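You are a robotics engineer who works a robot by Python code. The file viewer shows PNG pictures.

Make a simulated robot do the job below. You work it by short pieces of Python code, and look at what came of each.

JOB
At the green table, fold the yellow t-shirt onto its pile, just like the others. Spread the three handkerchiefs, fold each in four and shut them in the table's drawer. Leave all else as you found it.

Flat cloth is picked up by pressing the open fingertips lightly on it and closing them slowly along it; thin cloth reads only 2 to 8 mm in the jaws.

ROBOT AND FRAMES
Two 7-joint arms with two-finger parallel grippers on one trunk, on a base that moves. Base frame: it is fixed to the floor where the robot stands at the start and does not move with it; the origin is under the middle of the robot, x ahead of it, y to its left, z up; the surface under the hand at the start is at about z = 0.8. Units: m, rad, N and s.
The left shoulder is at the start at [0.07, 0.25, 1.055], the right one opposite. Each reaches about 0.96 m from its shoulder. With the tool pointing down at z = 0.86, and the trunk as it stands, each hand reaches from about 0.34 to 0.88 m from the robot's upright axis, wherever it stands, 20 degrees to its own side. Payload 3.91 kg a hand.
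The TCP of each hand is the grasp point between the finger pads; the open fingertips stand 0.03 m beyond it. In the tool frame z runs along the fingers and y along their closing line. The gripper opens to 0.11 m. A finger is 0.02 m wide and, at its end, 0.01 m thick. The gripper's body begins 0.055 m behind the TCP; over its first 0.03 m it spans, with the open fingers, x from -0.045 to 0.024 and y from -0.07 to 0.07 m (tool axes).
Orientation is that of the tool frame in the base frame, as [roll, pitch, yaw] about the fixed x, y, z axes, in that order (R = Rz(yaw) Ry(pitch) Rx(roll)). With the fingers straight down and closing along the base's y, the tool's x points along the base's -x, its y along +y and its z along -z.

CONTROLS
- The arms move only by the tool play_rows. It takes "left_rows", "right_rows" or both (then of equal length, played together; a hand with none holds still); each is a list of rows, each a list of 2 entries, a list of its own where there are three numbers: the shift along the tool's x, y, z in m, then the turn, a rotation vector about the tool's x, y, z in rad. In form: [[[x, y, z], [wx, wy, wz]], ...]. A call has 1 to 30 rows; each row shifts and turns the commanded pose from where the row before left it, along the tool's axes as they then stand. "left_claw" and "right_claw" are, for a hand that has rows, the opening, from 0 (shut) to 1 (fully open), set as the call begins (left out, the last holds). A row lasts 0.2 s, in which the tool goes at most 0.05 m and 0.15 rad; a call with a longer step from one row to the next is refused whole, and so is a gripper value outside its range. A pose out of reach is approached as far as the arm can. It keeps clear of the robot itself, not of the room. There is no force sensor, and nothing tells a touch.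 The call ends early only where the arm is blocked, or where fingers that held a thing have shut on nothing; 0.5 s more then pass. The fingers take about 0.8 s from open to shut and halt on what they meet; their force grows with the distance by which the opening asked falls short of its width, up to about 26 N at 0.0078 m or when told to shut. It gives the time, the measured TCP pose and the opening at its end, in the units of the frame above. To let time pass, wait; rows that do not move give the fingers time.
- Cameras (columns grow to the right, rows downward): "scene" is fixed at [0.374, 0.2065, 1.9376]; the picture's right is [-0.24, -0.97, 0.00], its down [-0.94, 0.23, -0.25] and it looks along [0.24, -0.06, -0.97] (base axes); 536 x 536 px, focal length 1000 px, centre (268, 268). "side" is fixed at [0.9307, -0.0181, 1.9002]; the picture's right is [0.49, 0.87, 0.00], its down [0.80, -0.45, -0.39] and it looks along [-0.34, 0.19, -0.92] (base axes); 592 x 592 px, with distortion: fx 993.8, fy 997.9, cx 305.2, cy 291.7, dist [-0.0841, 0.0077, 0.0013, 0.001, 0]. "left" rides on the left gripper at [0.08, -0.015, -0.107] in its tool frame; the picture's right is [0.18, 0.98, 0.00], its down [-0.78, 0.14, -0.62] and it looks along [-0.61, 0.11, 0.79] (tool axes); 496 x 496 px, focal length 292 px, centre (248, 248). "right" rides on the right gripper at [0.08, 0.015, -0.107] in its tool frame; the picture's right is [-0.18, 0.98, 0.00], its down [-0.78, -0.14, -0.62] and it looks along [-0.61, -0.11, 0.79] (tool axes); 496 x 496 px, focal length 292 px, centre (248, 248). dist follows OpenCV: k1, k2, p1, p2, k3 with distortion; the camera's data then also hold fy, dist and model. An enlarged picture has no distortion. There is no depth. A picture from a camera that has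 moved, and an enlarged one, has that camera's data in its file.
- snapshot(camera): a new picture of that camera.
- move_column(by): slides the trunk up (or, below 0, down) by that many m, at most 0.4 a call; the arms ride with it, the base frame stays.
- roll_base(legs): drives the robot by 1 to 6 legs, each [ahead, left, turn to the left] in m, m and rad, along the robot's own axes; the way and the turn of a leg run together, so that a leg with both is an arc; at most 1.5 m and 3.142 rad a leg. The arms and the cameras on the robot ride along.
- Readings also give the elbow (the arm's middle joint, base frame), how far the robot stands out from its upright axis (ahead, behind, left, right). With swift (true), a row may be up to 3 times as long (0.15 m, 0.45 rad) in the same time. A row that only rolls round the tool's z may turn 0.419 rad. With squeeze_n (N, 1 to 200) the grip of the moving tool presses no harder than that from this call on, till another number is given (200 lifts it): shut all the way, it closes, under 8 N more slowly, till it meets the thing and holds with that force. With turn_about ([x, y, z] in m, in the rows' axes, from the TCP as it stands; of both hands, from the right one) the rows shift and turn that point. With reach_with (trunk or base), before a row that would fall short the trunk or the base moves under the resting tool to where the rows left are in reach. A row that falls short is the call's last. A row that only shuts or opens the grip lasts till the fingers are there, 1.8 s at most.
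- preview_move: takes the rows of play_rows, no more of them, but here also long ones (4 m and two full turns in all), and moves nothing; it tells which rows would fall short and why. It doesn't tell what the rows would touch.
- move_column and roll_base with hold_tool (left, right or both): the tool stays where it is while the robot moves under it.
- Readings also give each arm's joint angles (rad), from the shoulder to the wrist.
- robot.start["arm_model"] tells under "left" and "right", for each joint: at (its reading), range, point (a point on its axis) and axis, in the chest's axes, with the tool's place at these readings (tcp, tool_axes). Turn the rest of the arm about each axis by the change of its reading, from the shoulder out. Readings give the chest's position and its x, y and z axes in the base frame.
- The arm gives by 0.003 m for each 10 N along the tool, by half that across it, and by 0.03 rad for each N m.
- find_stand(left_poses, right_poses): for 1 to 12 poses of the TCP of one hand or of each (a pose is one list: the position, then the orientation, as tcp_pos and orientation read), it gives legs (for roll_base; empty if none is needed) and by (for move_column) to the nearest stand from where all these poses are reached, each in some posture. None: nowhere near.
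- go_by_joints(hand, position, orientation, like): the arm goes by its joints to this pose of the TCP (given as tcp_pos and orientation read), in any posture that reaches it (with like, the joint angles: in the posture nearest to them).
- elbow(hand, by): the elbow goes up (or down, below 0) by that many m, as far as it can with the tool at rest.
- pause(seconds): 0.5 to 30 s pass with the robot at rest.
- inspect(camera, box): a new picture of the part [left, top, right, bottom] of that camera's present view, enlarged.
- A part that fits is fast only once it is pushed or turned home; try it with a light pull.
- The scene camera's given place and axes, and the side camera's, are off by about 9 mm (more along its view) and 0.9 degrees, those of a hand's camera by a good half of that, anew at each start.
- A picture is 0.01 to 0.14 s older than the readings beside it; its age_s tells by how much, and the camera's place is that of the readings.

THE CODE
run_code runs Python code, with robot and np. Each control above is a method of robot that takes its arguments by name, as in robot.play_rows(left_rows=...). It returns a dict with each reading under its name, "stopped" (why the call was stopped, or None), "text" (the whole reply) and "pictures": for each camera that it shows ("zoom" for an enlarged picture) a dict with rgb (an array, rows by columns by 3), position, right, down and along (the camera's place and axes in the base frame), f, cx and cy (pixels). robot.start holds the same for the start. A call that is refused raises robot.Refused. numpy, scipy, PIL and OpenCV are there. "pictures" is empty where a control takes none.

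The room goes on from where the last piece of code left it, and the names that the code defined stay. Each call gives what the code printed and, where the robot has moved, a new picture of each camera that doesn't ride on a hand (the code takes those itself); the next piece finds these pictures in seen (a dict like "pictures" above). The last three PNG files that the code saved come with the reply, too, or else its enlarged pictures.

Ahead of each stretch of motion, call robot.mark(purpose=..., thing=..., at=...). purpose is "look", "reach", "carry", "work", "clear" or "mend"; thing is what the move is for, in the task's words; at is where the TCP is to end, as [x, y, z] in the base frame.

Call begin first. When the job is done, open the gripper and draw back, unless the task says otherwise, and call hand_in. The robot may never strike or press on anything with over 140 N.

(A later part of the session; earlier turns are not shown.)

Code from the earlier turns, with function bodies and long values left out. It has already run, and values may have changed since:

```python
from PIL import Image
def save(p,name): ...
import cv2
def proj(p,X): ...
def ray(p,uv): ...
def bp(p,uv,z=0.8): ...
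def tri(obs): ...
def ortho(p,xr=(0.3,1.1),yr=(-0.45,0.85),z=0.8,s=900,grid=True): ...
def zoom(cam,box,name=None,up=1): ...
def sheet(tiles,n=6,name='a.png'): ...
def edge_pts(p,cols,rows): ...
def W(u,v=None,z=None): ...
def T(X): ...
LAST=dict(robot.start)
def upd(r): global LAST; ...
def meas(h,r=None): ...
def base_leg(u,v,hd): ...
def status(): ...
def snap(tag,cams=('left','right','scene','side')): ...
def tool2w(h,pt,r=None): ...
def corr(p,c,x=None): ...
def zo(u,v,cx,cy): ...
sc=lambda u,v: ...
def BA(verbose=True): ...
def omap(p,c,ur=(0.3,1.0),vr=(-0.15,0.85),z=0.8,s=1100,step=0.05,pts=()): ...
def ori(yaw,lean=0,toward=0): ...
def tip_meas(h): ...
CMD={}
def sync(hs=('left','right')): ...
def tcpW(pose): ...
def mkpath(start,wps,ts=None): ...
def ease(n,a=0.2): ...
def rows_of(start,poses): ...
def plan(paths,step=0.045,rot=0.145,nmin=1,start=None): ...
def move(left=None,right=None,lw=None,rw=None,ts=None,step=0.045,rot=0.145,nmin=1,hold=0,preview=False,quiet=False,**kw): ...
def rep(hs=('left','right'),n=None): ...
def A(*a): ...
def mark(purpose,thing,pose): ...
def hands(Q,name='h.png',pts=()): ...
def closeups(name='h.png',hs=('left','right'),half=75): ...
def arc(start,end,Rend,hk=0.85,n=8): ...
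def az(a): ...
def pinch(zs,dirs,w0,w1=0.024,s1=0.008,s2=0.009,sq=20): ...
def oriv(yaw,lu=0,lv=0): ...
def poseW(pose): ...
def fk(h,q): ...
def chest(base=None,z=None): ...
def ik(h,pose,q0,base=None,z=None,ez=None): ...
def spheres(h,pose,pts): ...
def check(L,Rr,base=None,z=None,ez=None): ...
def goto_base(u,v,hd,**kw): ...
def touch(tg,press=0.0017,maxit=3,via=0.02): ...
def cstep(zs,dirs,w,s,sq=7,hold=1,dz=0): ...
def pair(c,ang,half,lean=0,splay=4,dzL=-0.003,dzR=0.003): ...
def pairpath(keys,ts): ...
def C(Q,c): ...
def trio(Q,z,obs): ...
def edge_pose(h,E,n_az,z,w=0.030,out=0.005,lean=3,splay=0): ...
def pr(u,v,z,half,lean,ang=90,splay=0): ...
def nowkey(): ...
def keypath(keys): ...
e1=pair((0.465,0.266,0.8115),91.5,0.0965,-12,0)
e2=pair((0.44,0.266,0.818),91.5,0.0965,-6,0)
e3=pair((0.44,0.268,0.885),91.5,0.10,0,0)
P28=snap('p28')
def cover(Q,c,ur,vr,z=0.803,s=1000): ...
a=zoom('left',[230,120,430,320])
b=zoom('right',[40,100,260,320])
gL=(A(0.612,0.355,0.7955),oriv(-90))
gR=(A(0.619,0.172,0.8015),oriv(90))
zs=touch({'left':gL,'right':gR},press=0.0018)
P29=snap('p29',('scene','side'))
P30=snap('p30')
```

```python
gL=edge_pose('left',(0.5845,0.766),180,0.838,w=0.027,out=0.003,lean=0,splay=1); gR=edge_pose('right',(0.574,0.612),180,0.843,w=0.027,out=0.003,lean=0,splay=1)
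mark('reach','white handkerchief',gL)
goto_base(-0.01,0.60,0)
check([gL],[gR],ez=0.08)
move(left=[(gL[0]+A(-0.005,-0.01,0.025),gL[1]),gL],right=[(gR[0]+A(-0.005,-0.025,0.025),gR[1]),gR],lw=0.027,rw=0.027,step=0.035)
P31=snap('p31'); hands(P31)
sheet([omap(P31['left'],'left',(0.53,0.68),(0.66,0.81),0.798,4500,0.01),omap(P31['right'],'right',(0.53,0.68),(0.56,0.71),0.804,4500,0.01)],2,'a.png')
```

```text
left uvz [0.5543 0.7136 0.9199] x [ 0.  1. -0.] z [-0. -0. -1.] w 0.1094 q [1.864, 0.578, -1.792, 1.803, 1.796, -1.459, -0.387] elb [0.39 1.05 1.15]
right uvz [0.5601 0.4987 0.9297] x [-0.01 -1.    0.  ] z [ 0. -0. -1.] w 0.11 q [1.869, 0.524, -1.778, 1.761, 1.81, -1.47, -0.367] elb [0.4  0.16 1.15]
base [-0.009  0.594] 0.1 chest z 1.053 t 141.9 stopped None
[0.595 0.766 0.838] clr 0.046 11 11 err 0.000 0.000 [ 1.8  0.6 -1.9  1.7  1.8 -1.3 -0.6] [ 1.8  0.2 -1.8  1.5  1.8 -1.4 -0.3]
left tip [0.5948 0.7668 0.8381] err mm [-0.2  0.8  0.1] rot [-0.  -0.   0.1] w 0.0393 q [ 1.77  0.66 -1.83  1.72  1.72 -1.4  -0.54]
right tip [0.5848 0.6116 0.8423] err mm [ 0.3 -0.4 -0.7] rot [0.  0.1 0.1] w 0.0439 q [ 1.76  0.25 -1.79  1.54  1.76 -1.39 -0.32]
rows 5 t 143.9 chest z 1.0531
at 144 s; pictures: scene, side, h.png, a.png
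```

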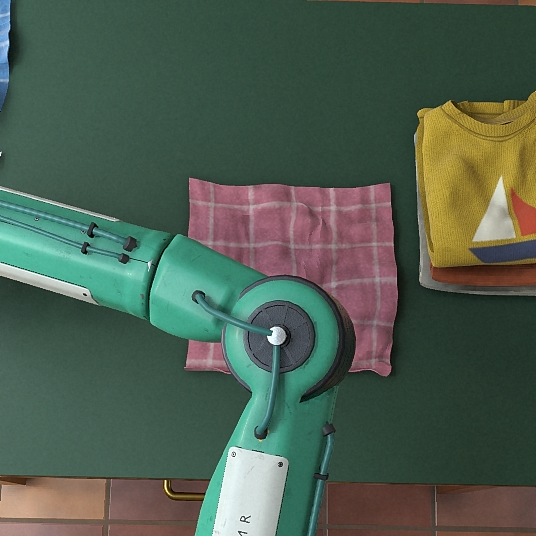

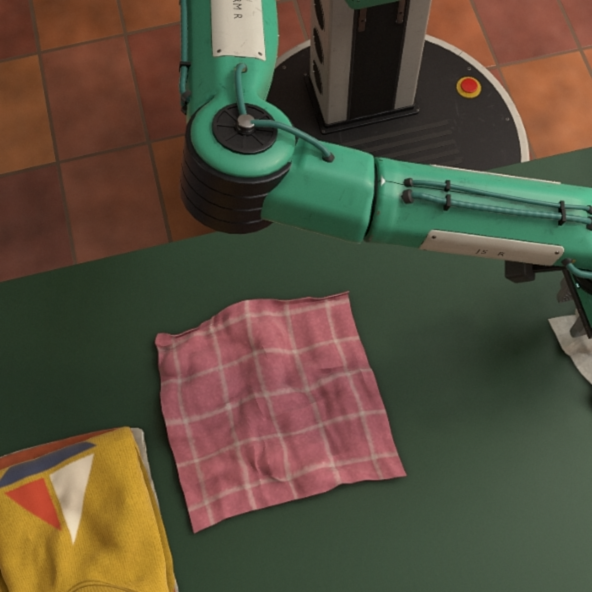

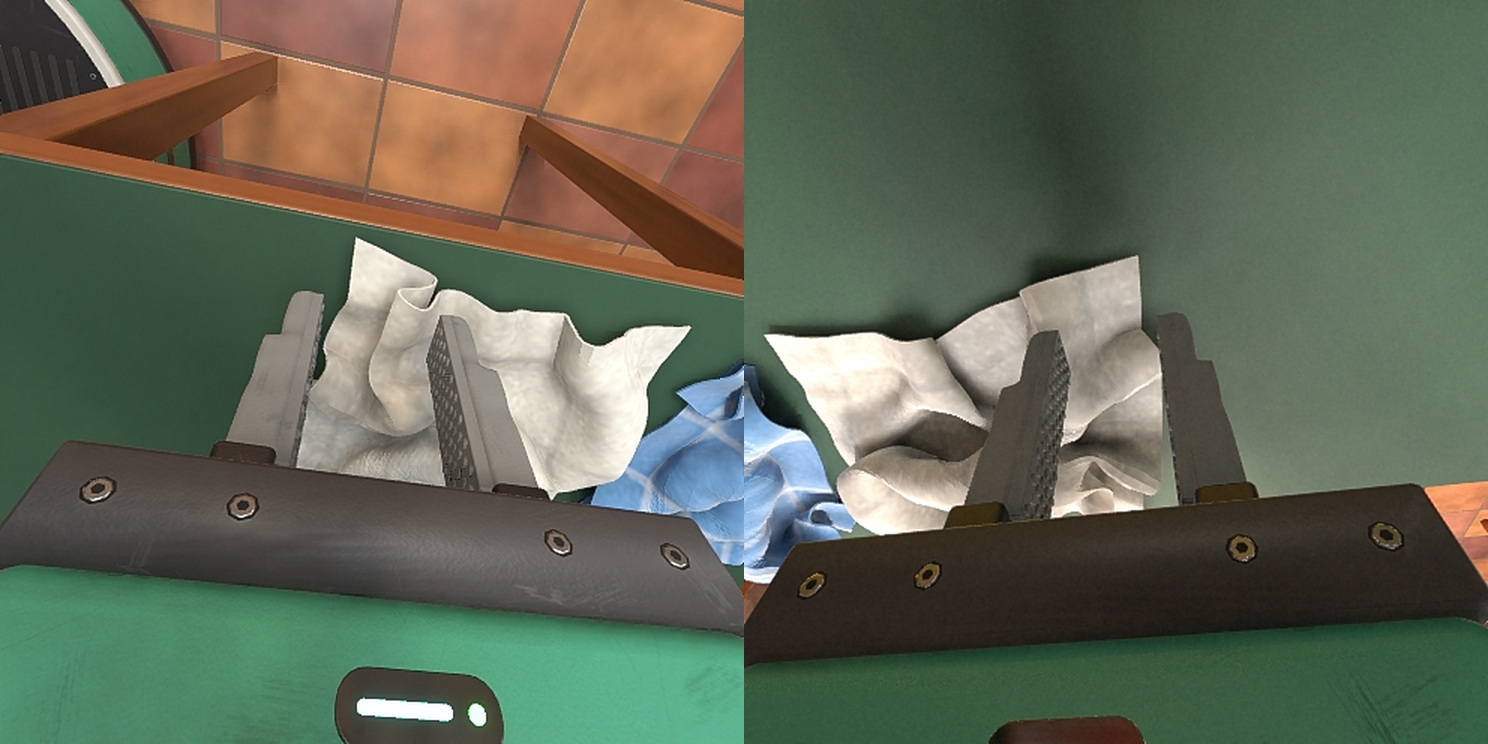

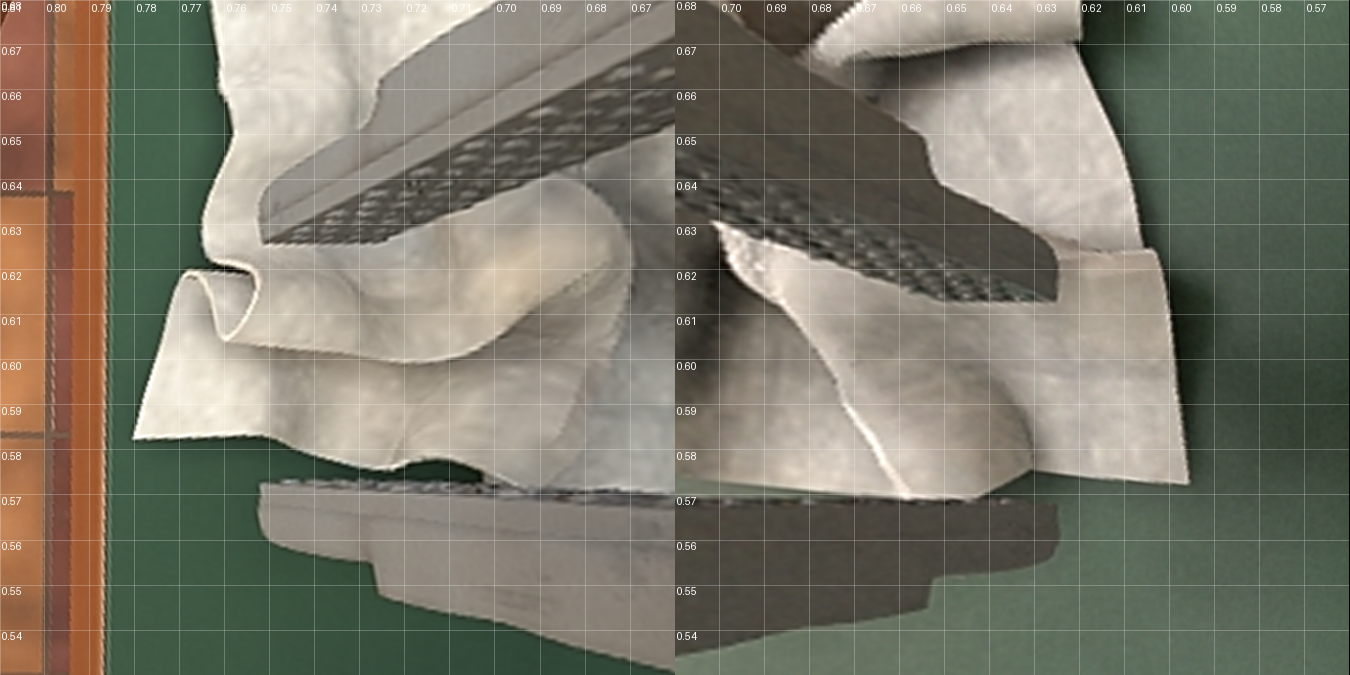

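```python
def pinch2(tg,dirs,w0,press=0.002,via=0.02,show=True):
    zs=touch(tg,press=press,via=via)
    w={h:LAST[h+'_grip_width'] for h in tg}; wm=np.mean(list(w.values()))
    cstep(zs,dirs,max(0.0125,wm/2-0.001),wm*0.19)
    cstep(zs,dirs,0.0,wm*0.19,sq=20,hold=3,dz=0.0003)
    if show: closeups(hs=tuple(tg))
gL=(A(0.5915,0.769,0.7945),oriv(-90,0,0.5)); gR=(A(0.5840,0.609,0.8005),oriv(90,0,-0.5))
mark('reach','white handkerchief',gL)
move(left=[(gL[0]+A(0,0,0.028),gL[1])],right=[(gR[0]+A(0,0,0.028),gR[1])],lw=0.0255,rw=0.027,quiet=True,squeeze_n=200)
pinch2({'left':gL,'right':gR},{'left':az(0),'right':az(0)},0.026)
```

```text
touch {'left': (0.798, 3.5), 'right': (0.8034, 2.9)}
w {'left': 0.0115, 'right': 0.0132} dz {'left': 2.2, 'right': 2.1}
w {'left': 0.0019, 'right': 0.0} dz {'left': 1.8, 'right': 1.8}
at 149 s; pictures: scene, side, h.png
```

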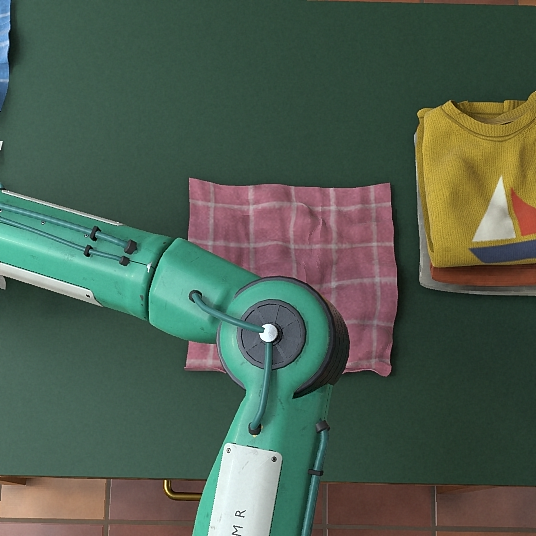

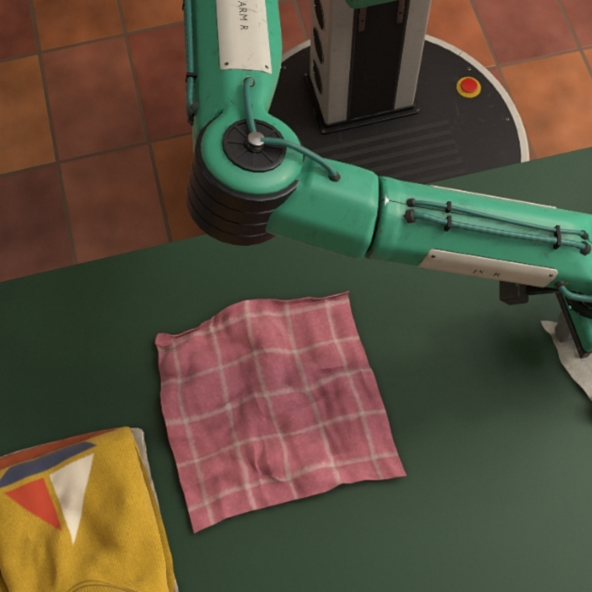

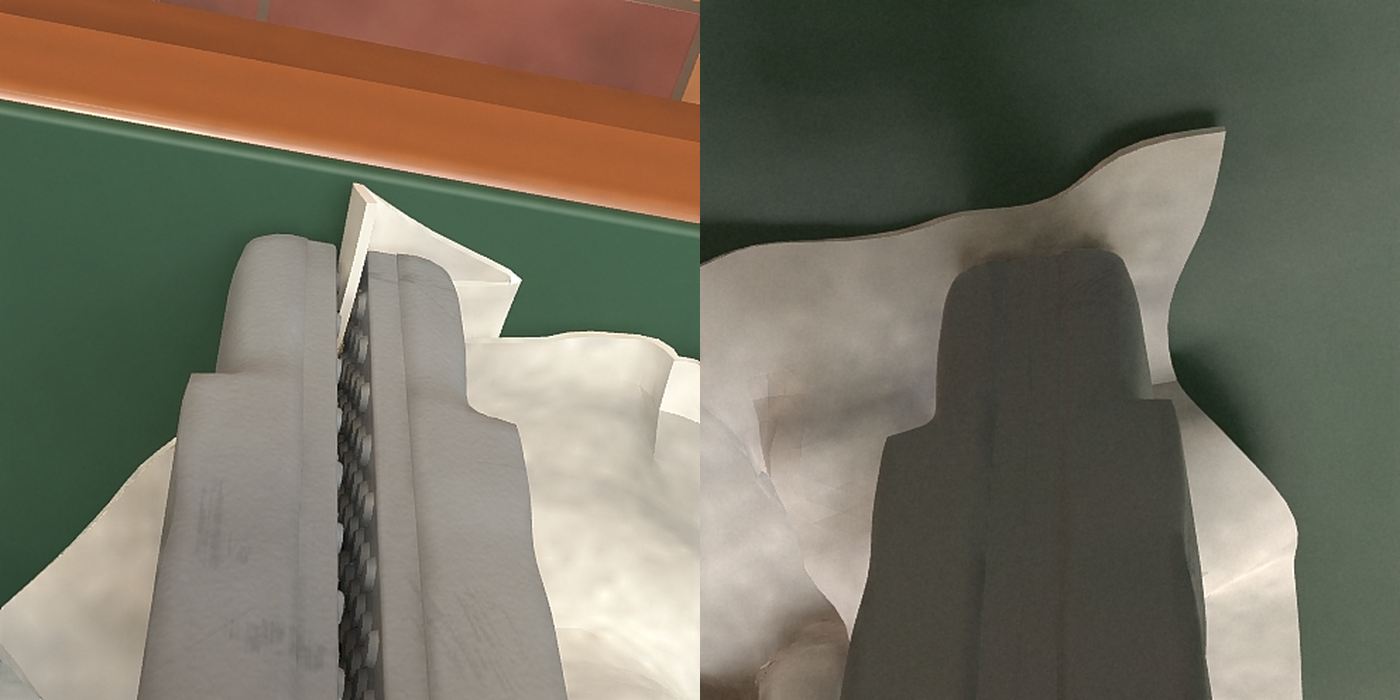

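```python
hR=(A(0.580,0.607,0.825),oriv(90,0,-0.5))
mark('mend','white handkerchief',hR)
move(right=[(CMD['right'][0]+A(0,0,0.01),None)],quiet=True)
move(right=[hR],rw=0.036,hold=1)
P32=snap('p32',('right','side'))
omap(P32['right'],'right',(0.53,0.68),(0.56,0.71),0.804,5500,0.01).save('a.png')
```

```text
right tip [0.5795 0.6064 0.8253] err mm [-0.5 -0.6  0.3] rot [0.1 0.2 0. ] w 0.0359 q [ 1.74  0.26 -1.8   1.56  1.74 -1.37 -0.3 ]
rows 2 t 150.0 chest z 1.0531
at 150 s; pictures: scene, side, a.png
```

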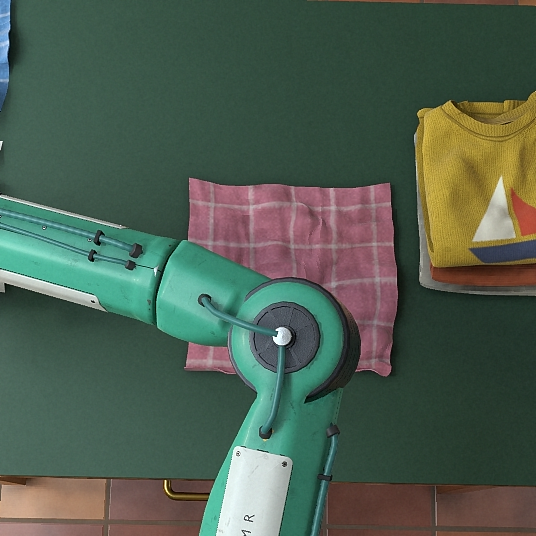

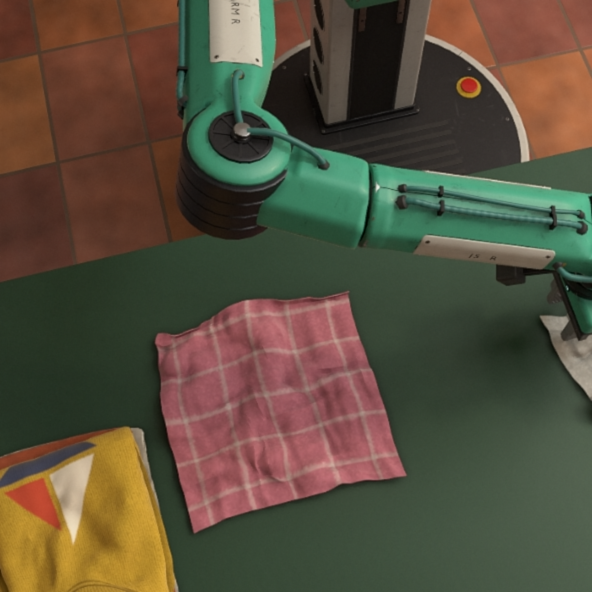

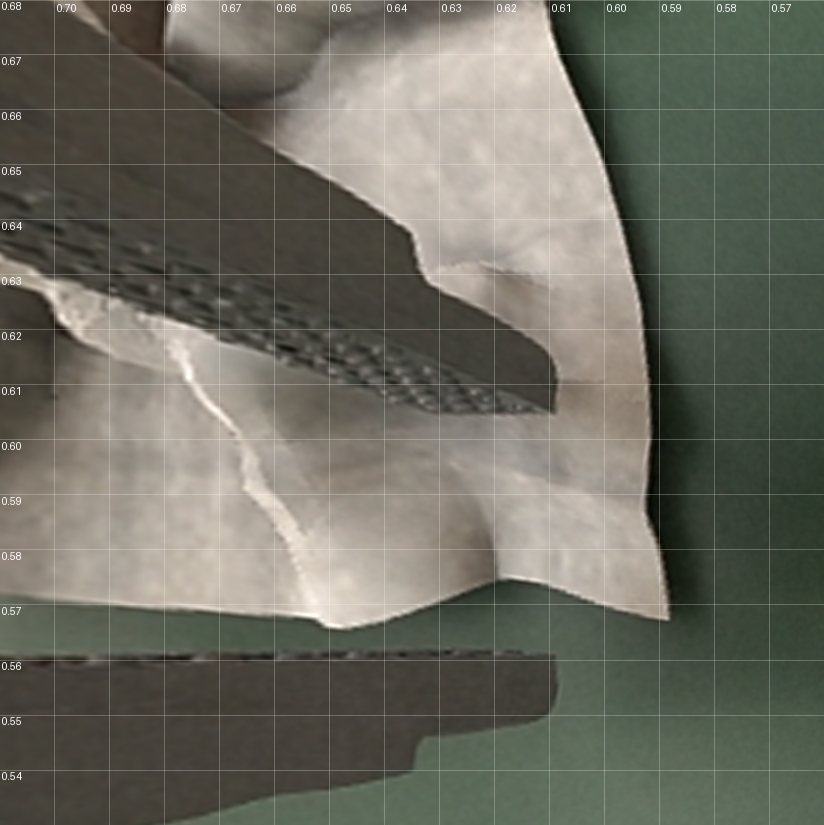

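```python
gR=(A(0.5805,0.602,0.8005),oriv(90,-0.3,-0.5))
move(right=[(gR[0]+A(0,0,0.016),gR[1])],rw=0.04,quiet=True)
zs=touch({'right':gR},press=0.002,via=0.008)
closeups('a.png',hs=('right',))
cstep(zs,{'right':az(0)},0.022,0.007)
closeups('b.png',hs=('right',));
```

```text
touch {'right': (0.8033, 2.8)}
w {'right': 0.0286} dz {'right': 2.3}
at 153 s; pictures: scene, side, a.png, b.png
```

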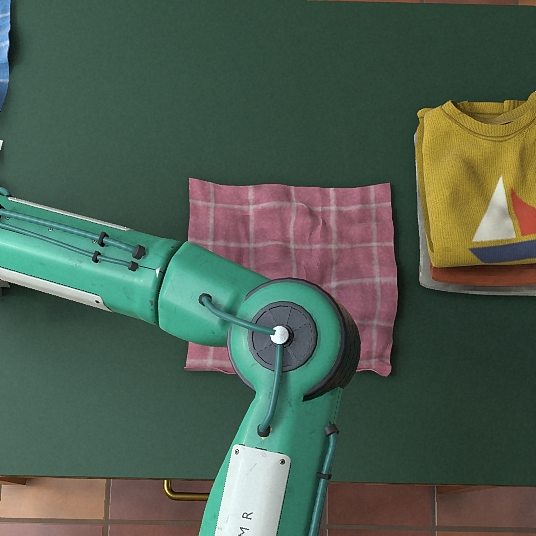

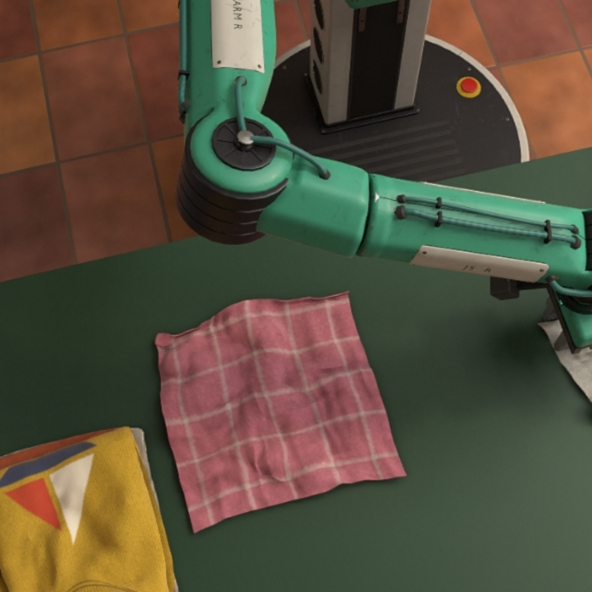

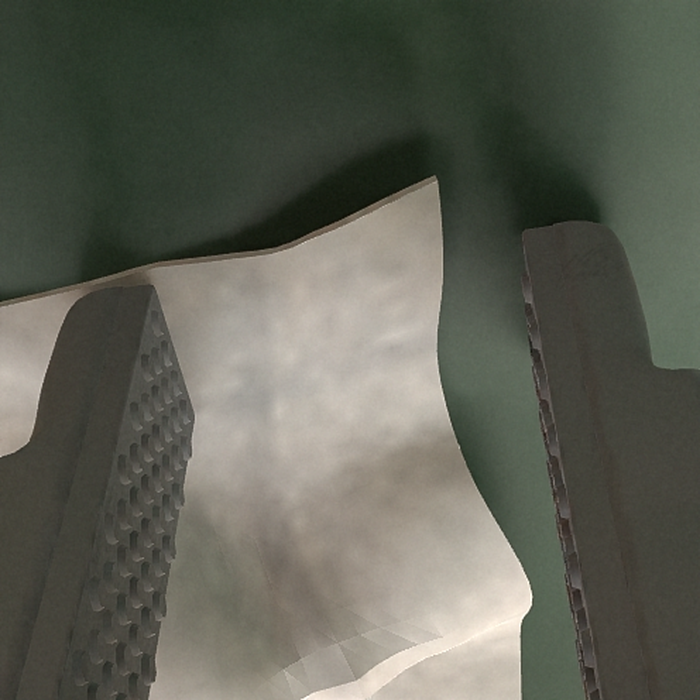

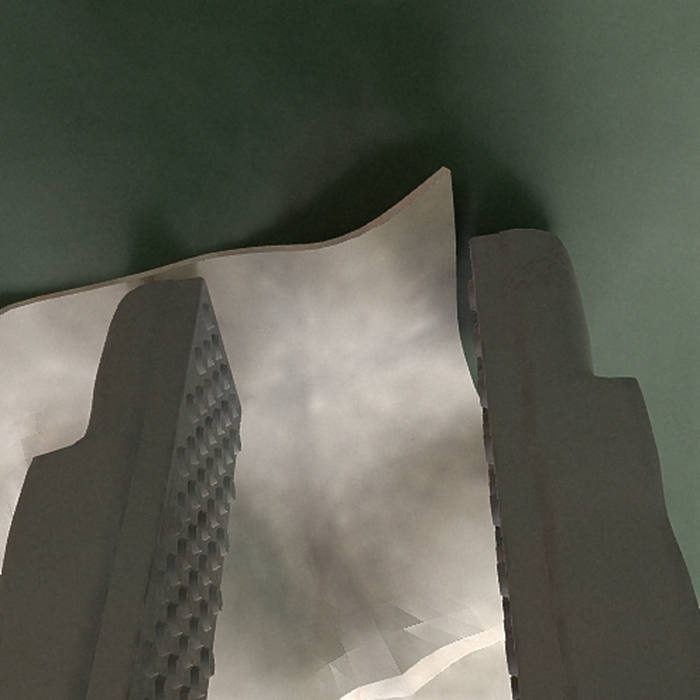

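```python
cstep(zs,{'right':az(0)},0.0,0.011,sq=20,hold=4,dz=0.0003)
rep(); closeups();
```

```text
w {'right': 0.0025} dz {'right': 2.3}
left tip [0.6019 0.7691 0.7981] err mm [0.2 0.1 1.8] rot [-0.  -0.2 -0. ] w 0.0019 q [ 1.72  0.64 -1.86  1.69  1.66 -1.35 -0.55]
right tip [0.5985 0.6014 0.8039] err mm [-0.  -0.6  2.3] rot [ 0.1 -0.3 -0.3] w 0.0025 q [ 1.71  0.25 -1.83  1.51  1.71 -1.34 -0.34]
rows None t 154.1 chest z 1.0529
at 154 s; pictures: scene, side, h.png
```

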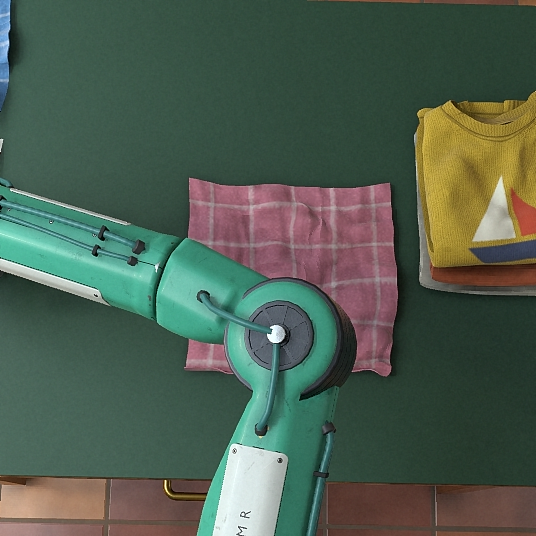

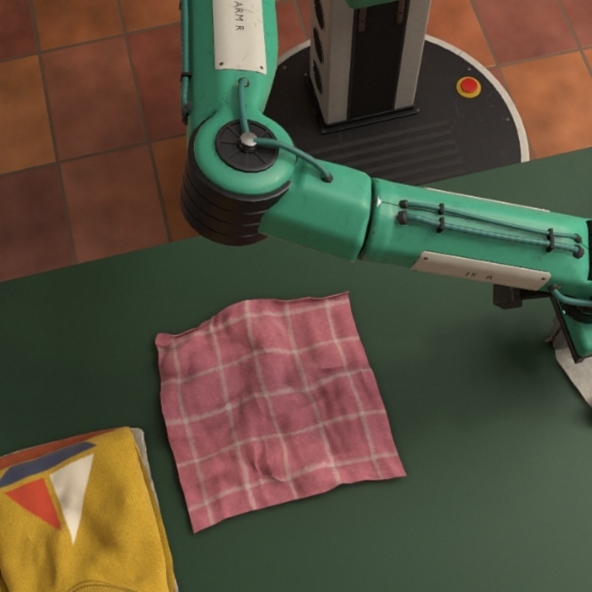

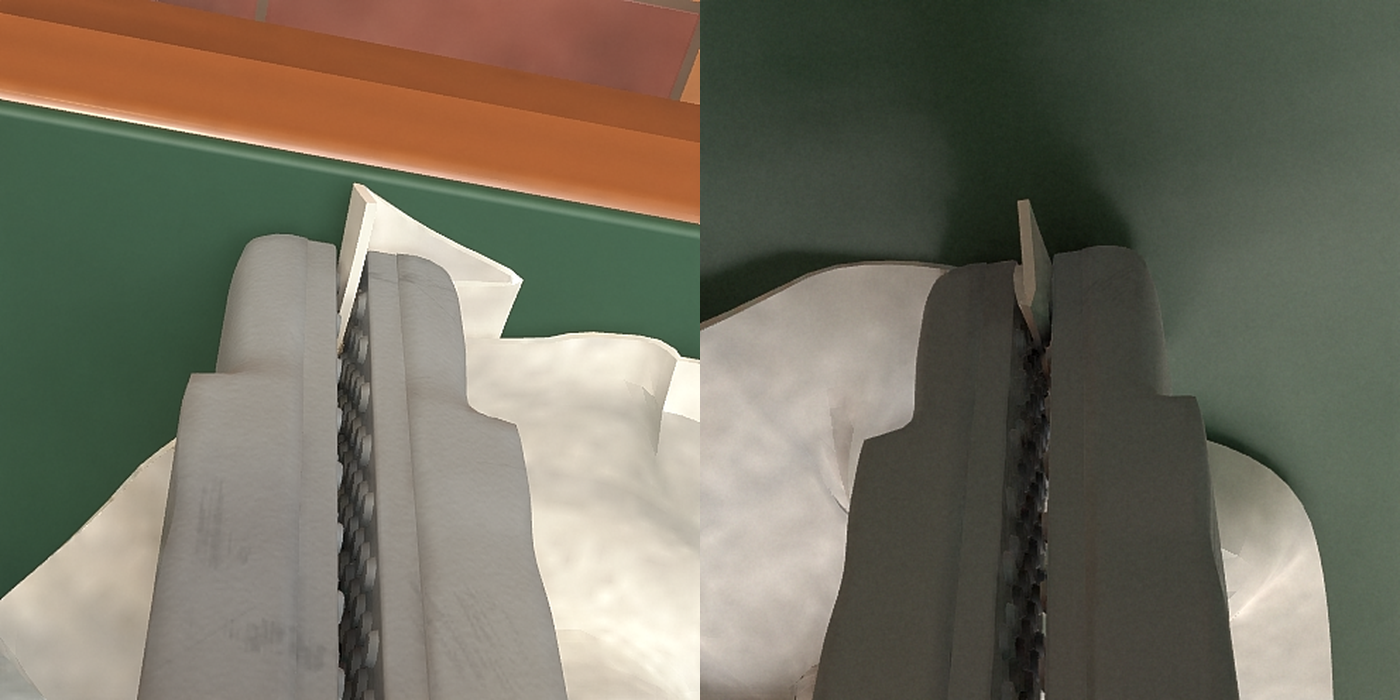

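```python
fL,fR=keypath([nowkey(),pr(0.60,0.683,0.86,0.088,0),pr(0.57,0.65,0.98,0.098,0,90.5),pr(0.48,0.59,1.045,0.102,0,91),pr(0.36,0.555,1.04,0.1035,2,91.5)])
r=move(left=fL,right=fR,step=0.035,preview=True)
if 'every row' in r['text']:
    mark('carry','white handkerchief',fL(1))
    move(left=fL,right=fR,step=0.035)
    P33=snap('p33'); hands(P33)
    pz=zoom('side',[380,0,592,212],'a.png',1.4)
```

```text
16 rows: every row is in reach
left tip [0.3562 0.6568 1.0366] err mm [-1.1 -1.6 -0.4] rot [-0.2 -0.1 -0.1] w 0.0019 q [ 2.18  0.52 -1.58  2.13  2.2  -1.54  0.05]
right tip [0.3619 0.4504 1.0427] err mm [-0.8 -1.2 -0.3] rot [ 0.2 -0.3 -0.2] w 0.0025 q [ 2.16  0.76 -1.55  2.2   2.2  -1.65 -0.11]
rows 16 t 157.8 chest z 1.0527
at 160 s; pictures: scene, side, h.png, a.png
```

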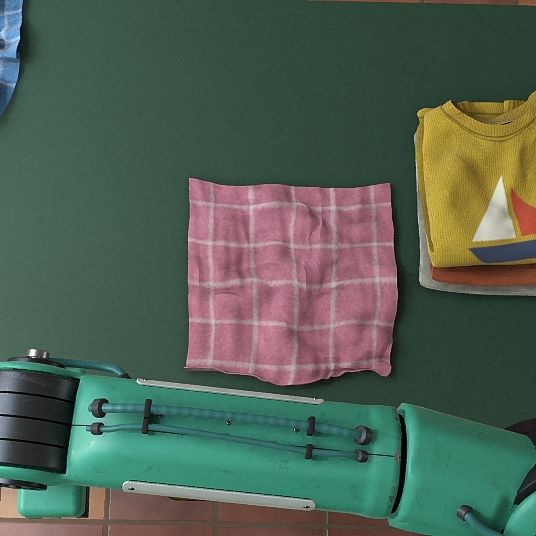

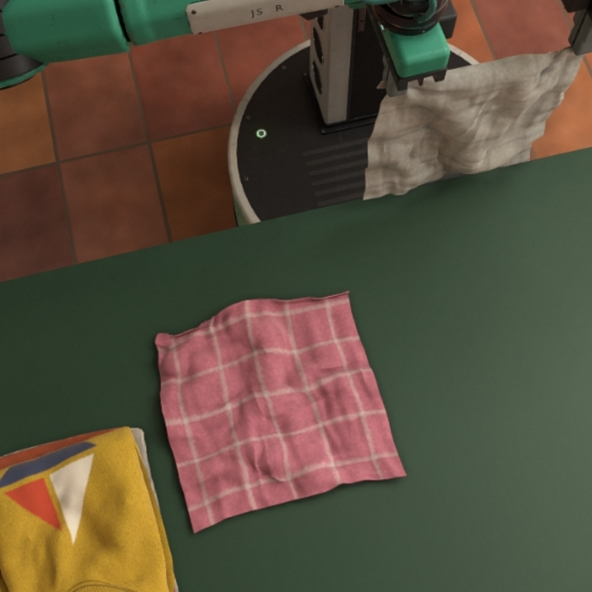

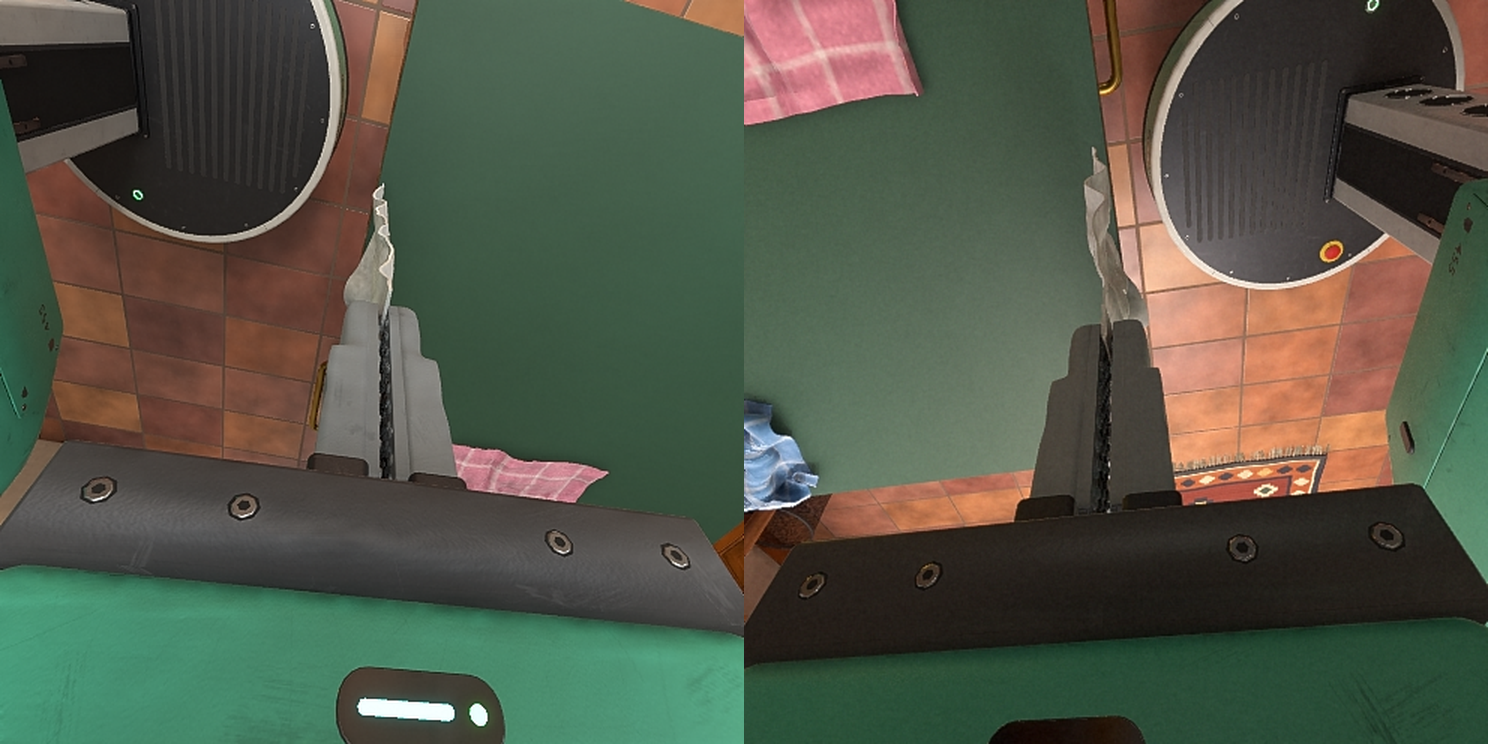

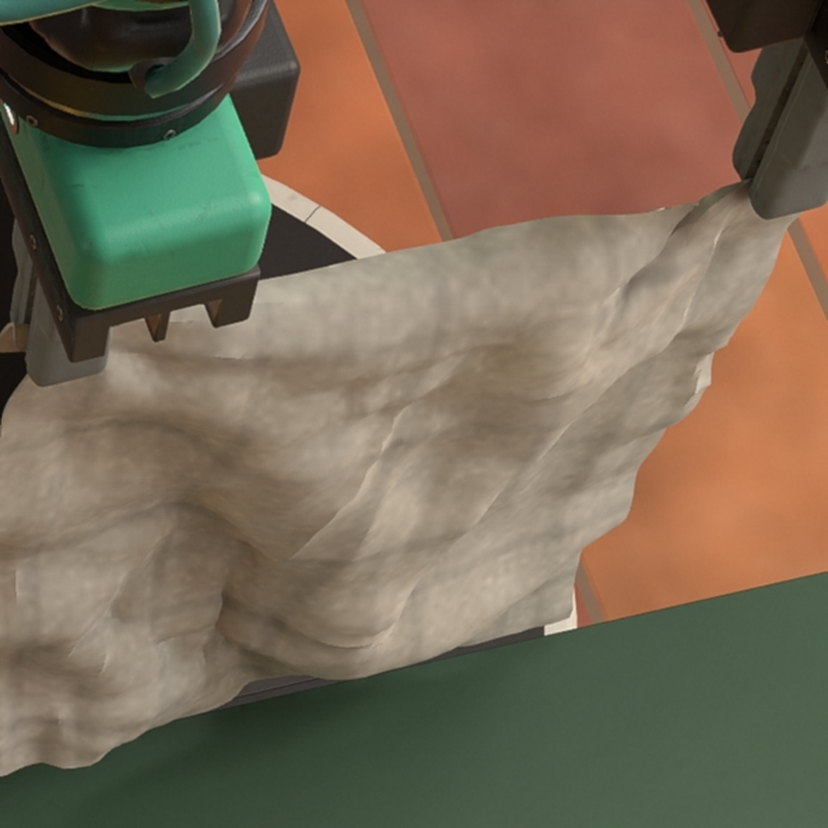

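```python
fL,fR=keypath([nowkey(),pr(0.395,0.555,0.995,0.104,6,91.5),pr(0.47,0.555,0.94,0.105,14,91.5),pr(0.56,0.555,0.862,0.106,22,91.5),pr(0.612,0.555,0.813,0.1065,27,91.5)])
r=move(left=fL,right=fR,step=0.03,preview=True)
if 'every row' in r['text']:
    mark('work','white handkerchief',fL(1))
    move(left=fL,right=fR,step=0.03)
    P34=snap('p34'); hands(P34)
    sheet([omap(P34[c],c,(0.34,0.70),(0.36,0.72),0.803,1800,0.02) for c in('scene','side')],2,'a.png')
```

```text
14 rows: every row is in reach
left tip [0.6082 0.6585 0.8114] err mm [-1.  -2.9  1.4] rot [-0.2 -0.2 -0. ] w 0.0019 q [ 1.63  0.26 -1.81  1.15  2.08 -1.69 -0.68]
right tip [0.6131 0.4484 0.8173] err mm [-1.7 -0.2  1.3] rot [ 0.3 -0.3 -0.1] w 0.0025 q [ 1.65  0.4  -1.81  1.22  2.03 -1.74 -0.81]
rows 14 t 163.6 chest z 1.0522
at 164 s; pictures: scene, side, h.png, a.png
```

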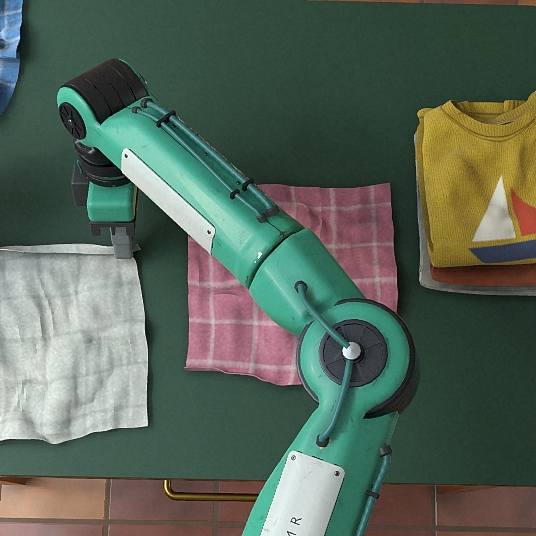

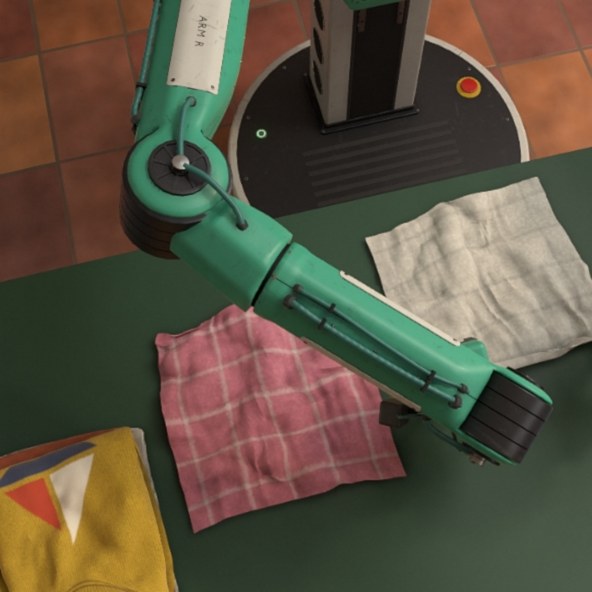

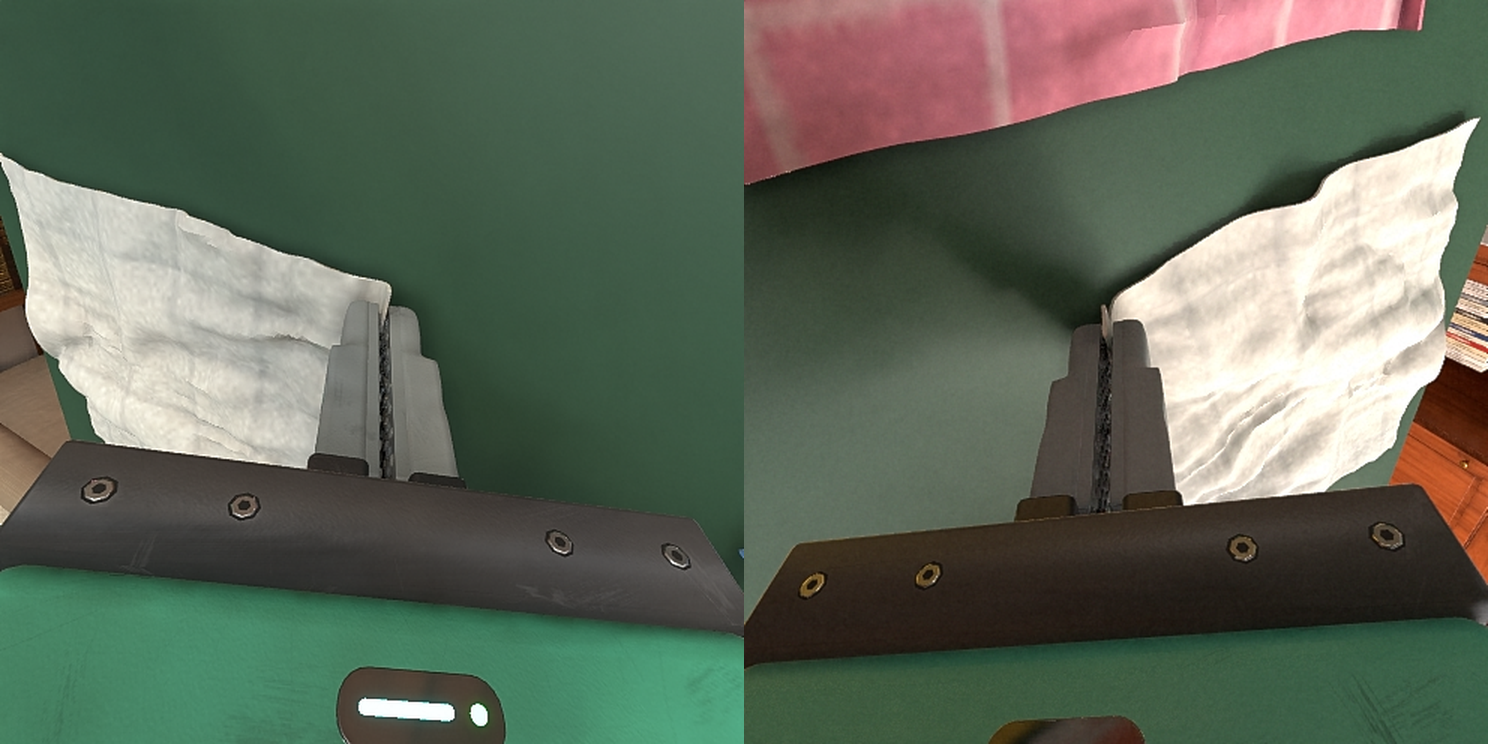

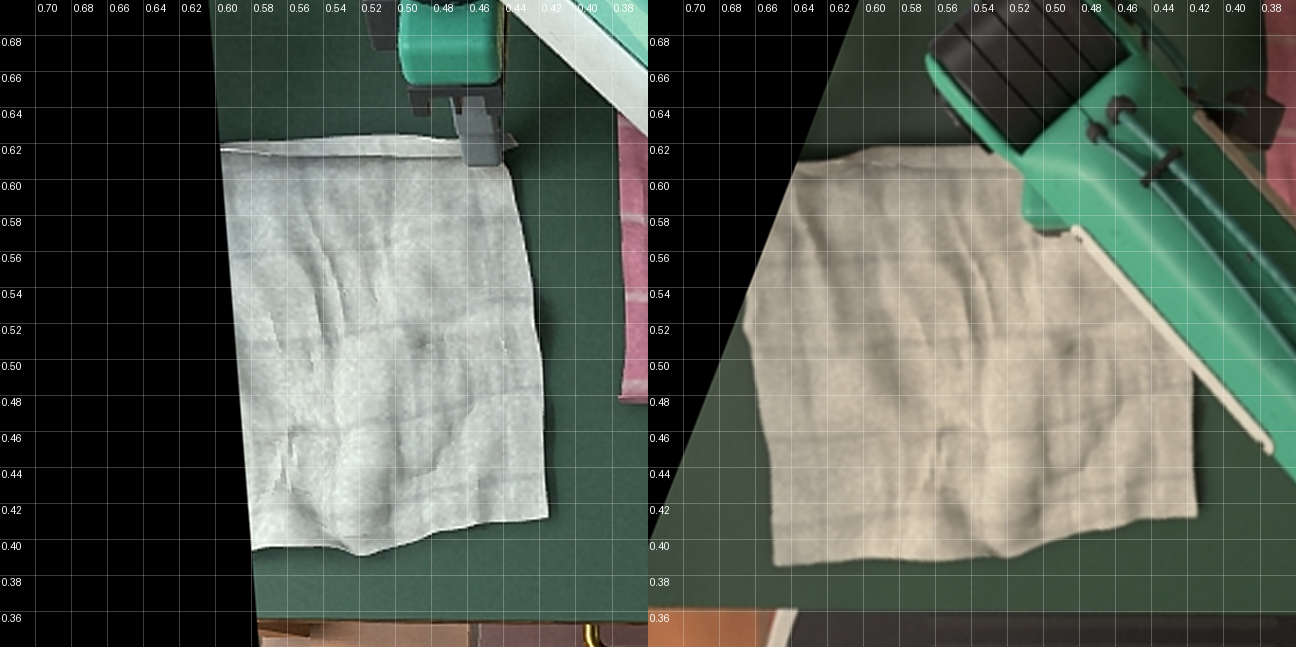

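```python
eL=(A(0.622,0.657,0.808),oriv(-90,26,0)); eR=(A(0.615,0.448,0.814),oriv(90,26,0))
mark('work','white handkerchief',eL)
move(left=[eL],right=[eR],step=0.008,quiet=True)
mark('clear','white handkerchief',(A(0.66,0.655,0.87),eL[1]))
move(left=[(eL[0]+A(0.006,0,0.001),oriv(-90,20,0))],right=[(eR[0]+A(0.006,0,0.001),oriv(90,20,0))],lw=0.02,rw=0.02,hold=1,quiet=True)
move(left=[(A(0.648,0.654,0.808),oriv(-90,12,0)),(A(0.672,0.654,0.816),oriv(-90,6,0)),(A(0.66,0.65,0.87),oriv(-90))],right=[(A(0.641,0.451,0.814),oriv(90,12,0)),(A(0.668,0.451,0.822),oriv(90,6,0)),(A(0.66,0.45,0.876),oriv(90))],step=0.02)
P35=snap('p35'); hands(P35)
sheet([omap(P35[c],c,(0.34,0.70),(0.36,0.72),0.803,1800,0.02) for c in('scene','side')],2,'a.png')
```

```text
left tip [0.659  0.65   0.8696] err mm [-1.  -0.  -0.4] rot [ 0.3  0.2 -0.1] w 0.0199 q [ 1.8   0.31 -1.84  1.35  1.83 -1.44 -0.57]
right tip [0.6593 0.4497 0.8763] err mm [-0.7 -0.3  0.3] rot [ 0.3 -0.1 -0.1] w 0.0195 q [ 1.79  0.5  -1.8   1.45  1.78 -1.47 -0.66]
rows 9 t 168.1 chest z 1.0535
at 168 s; pictures: scene, side, h.png, a.png
```

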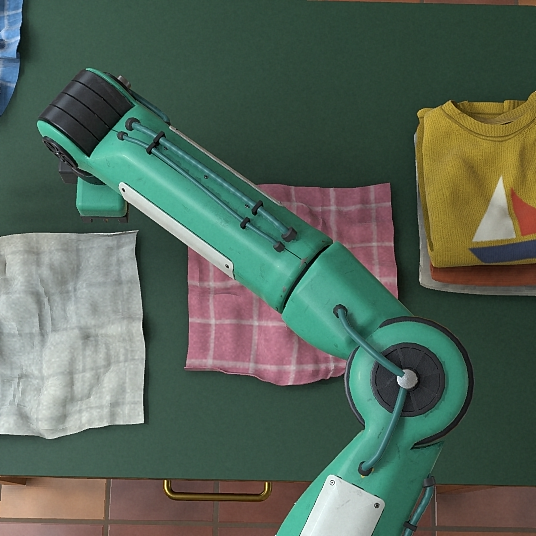

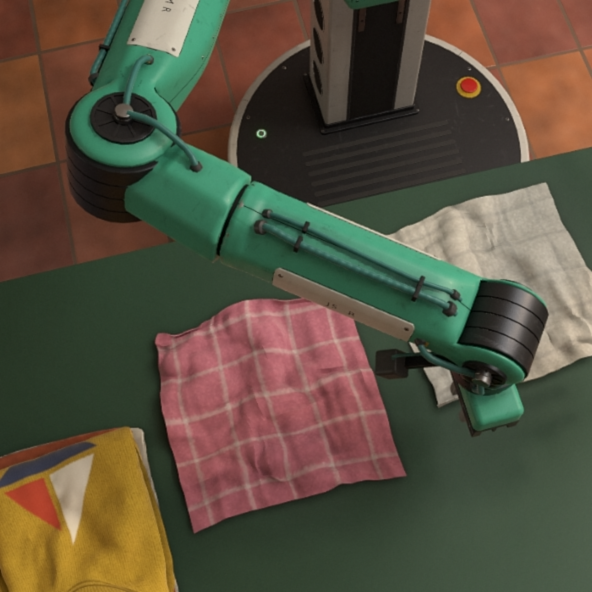

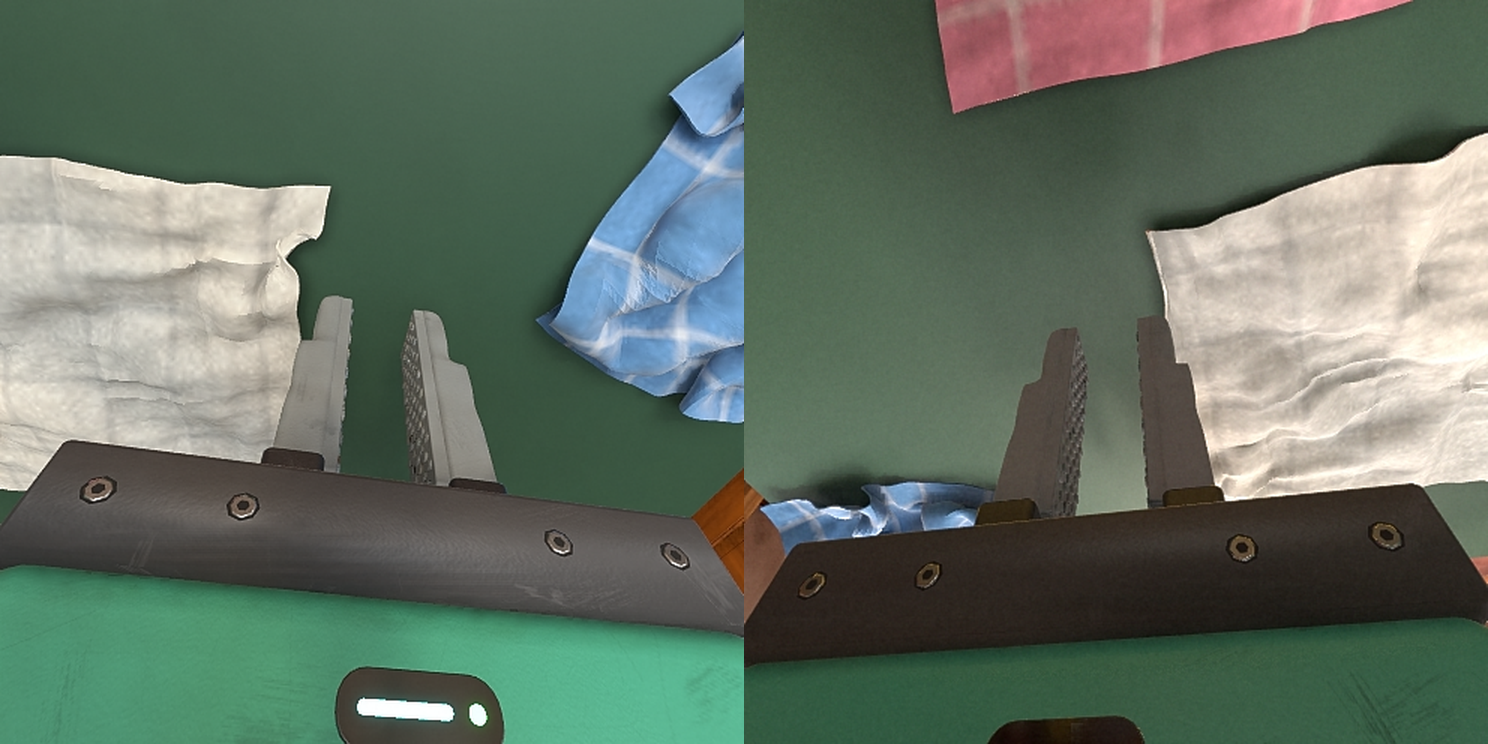

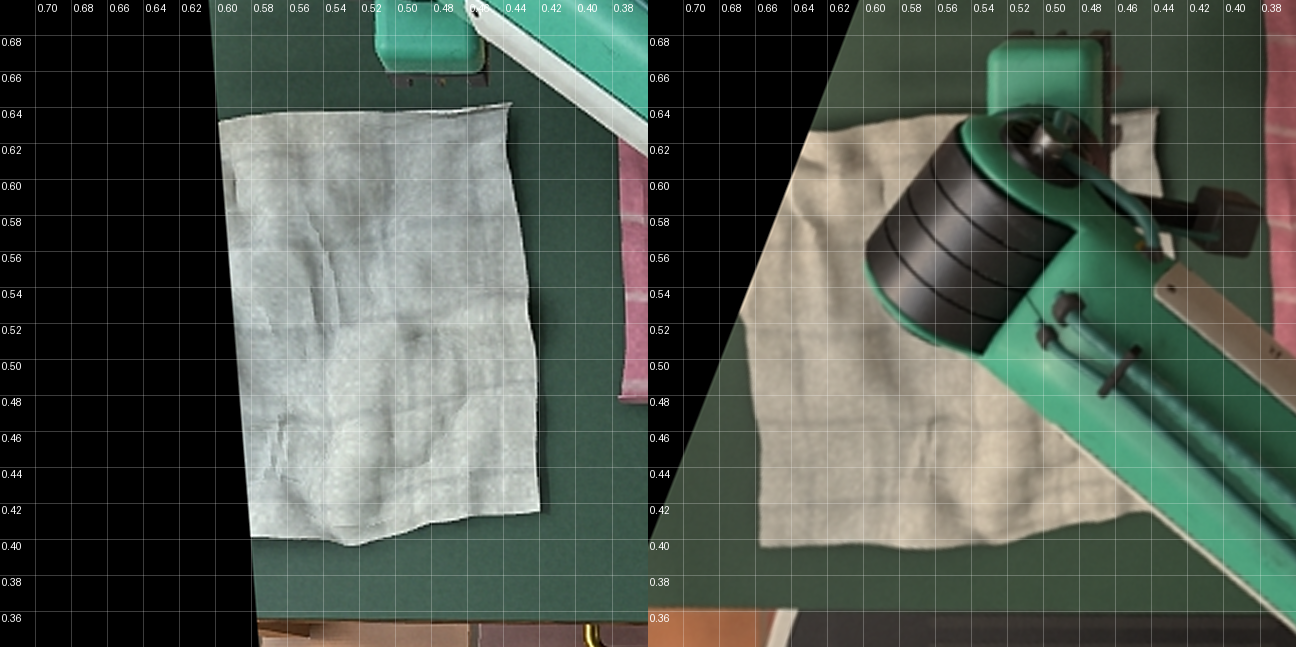

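```python
sheet([omap(P35['left'],'left',(0.48,0.90),(0.52,0.80),0.798,2200,0.02),omap(P35['right'],'right',(0.48,0.90),(0.36,0.64),0.804,2200,0.02)],2,'a.png')
pz=zoom('left',[330,20,496,300],'b.png',1.7)
pz=zoom('scene',[0,0,130,130],'c.png',1.2)
```

```text
at 168 s; pictures: a.png, b.png, c.png
```

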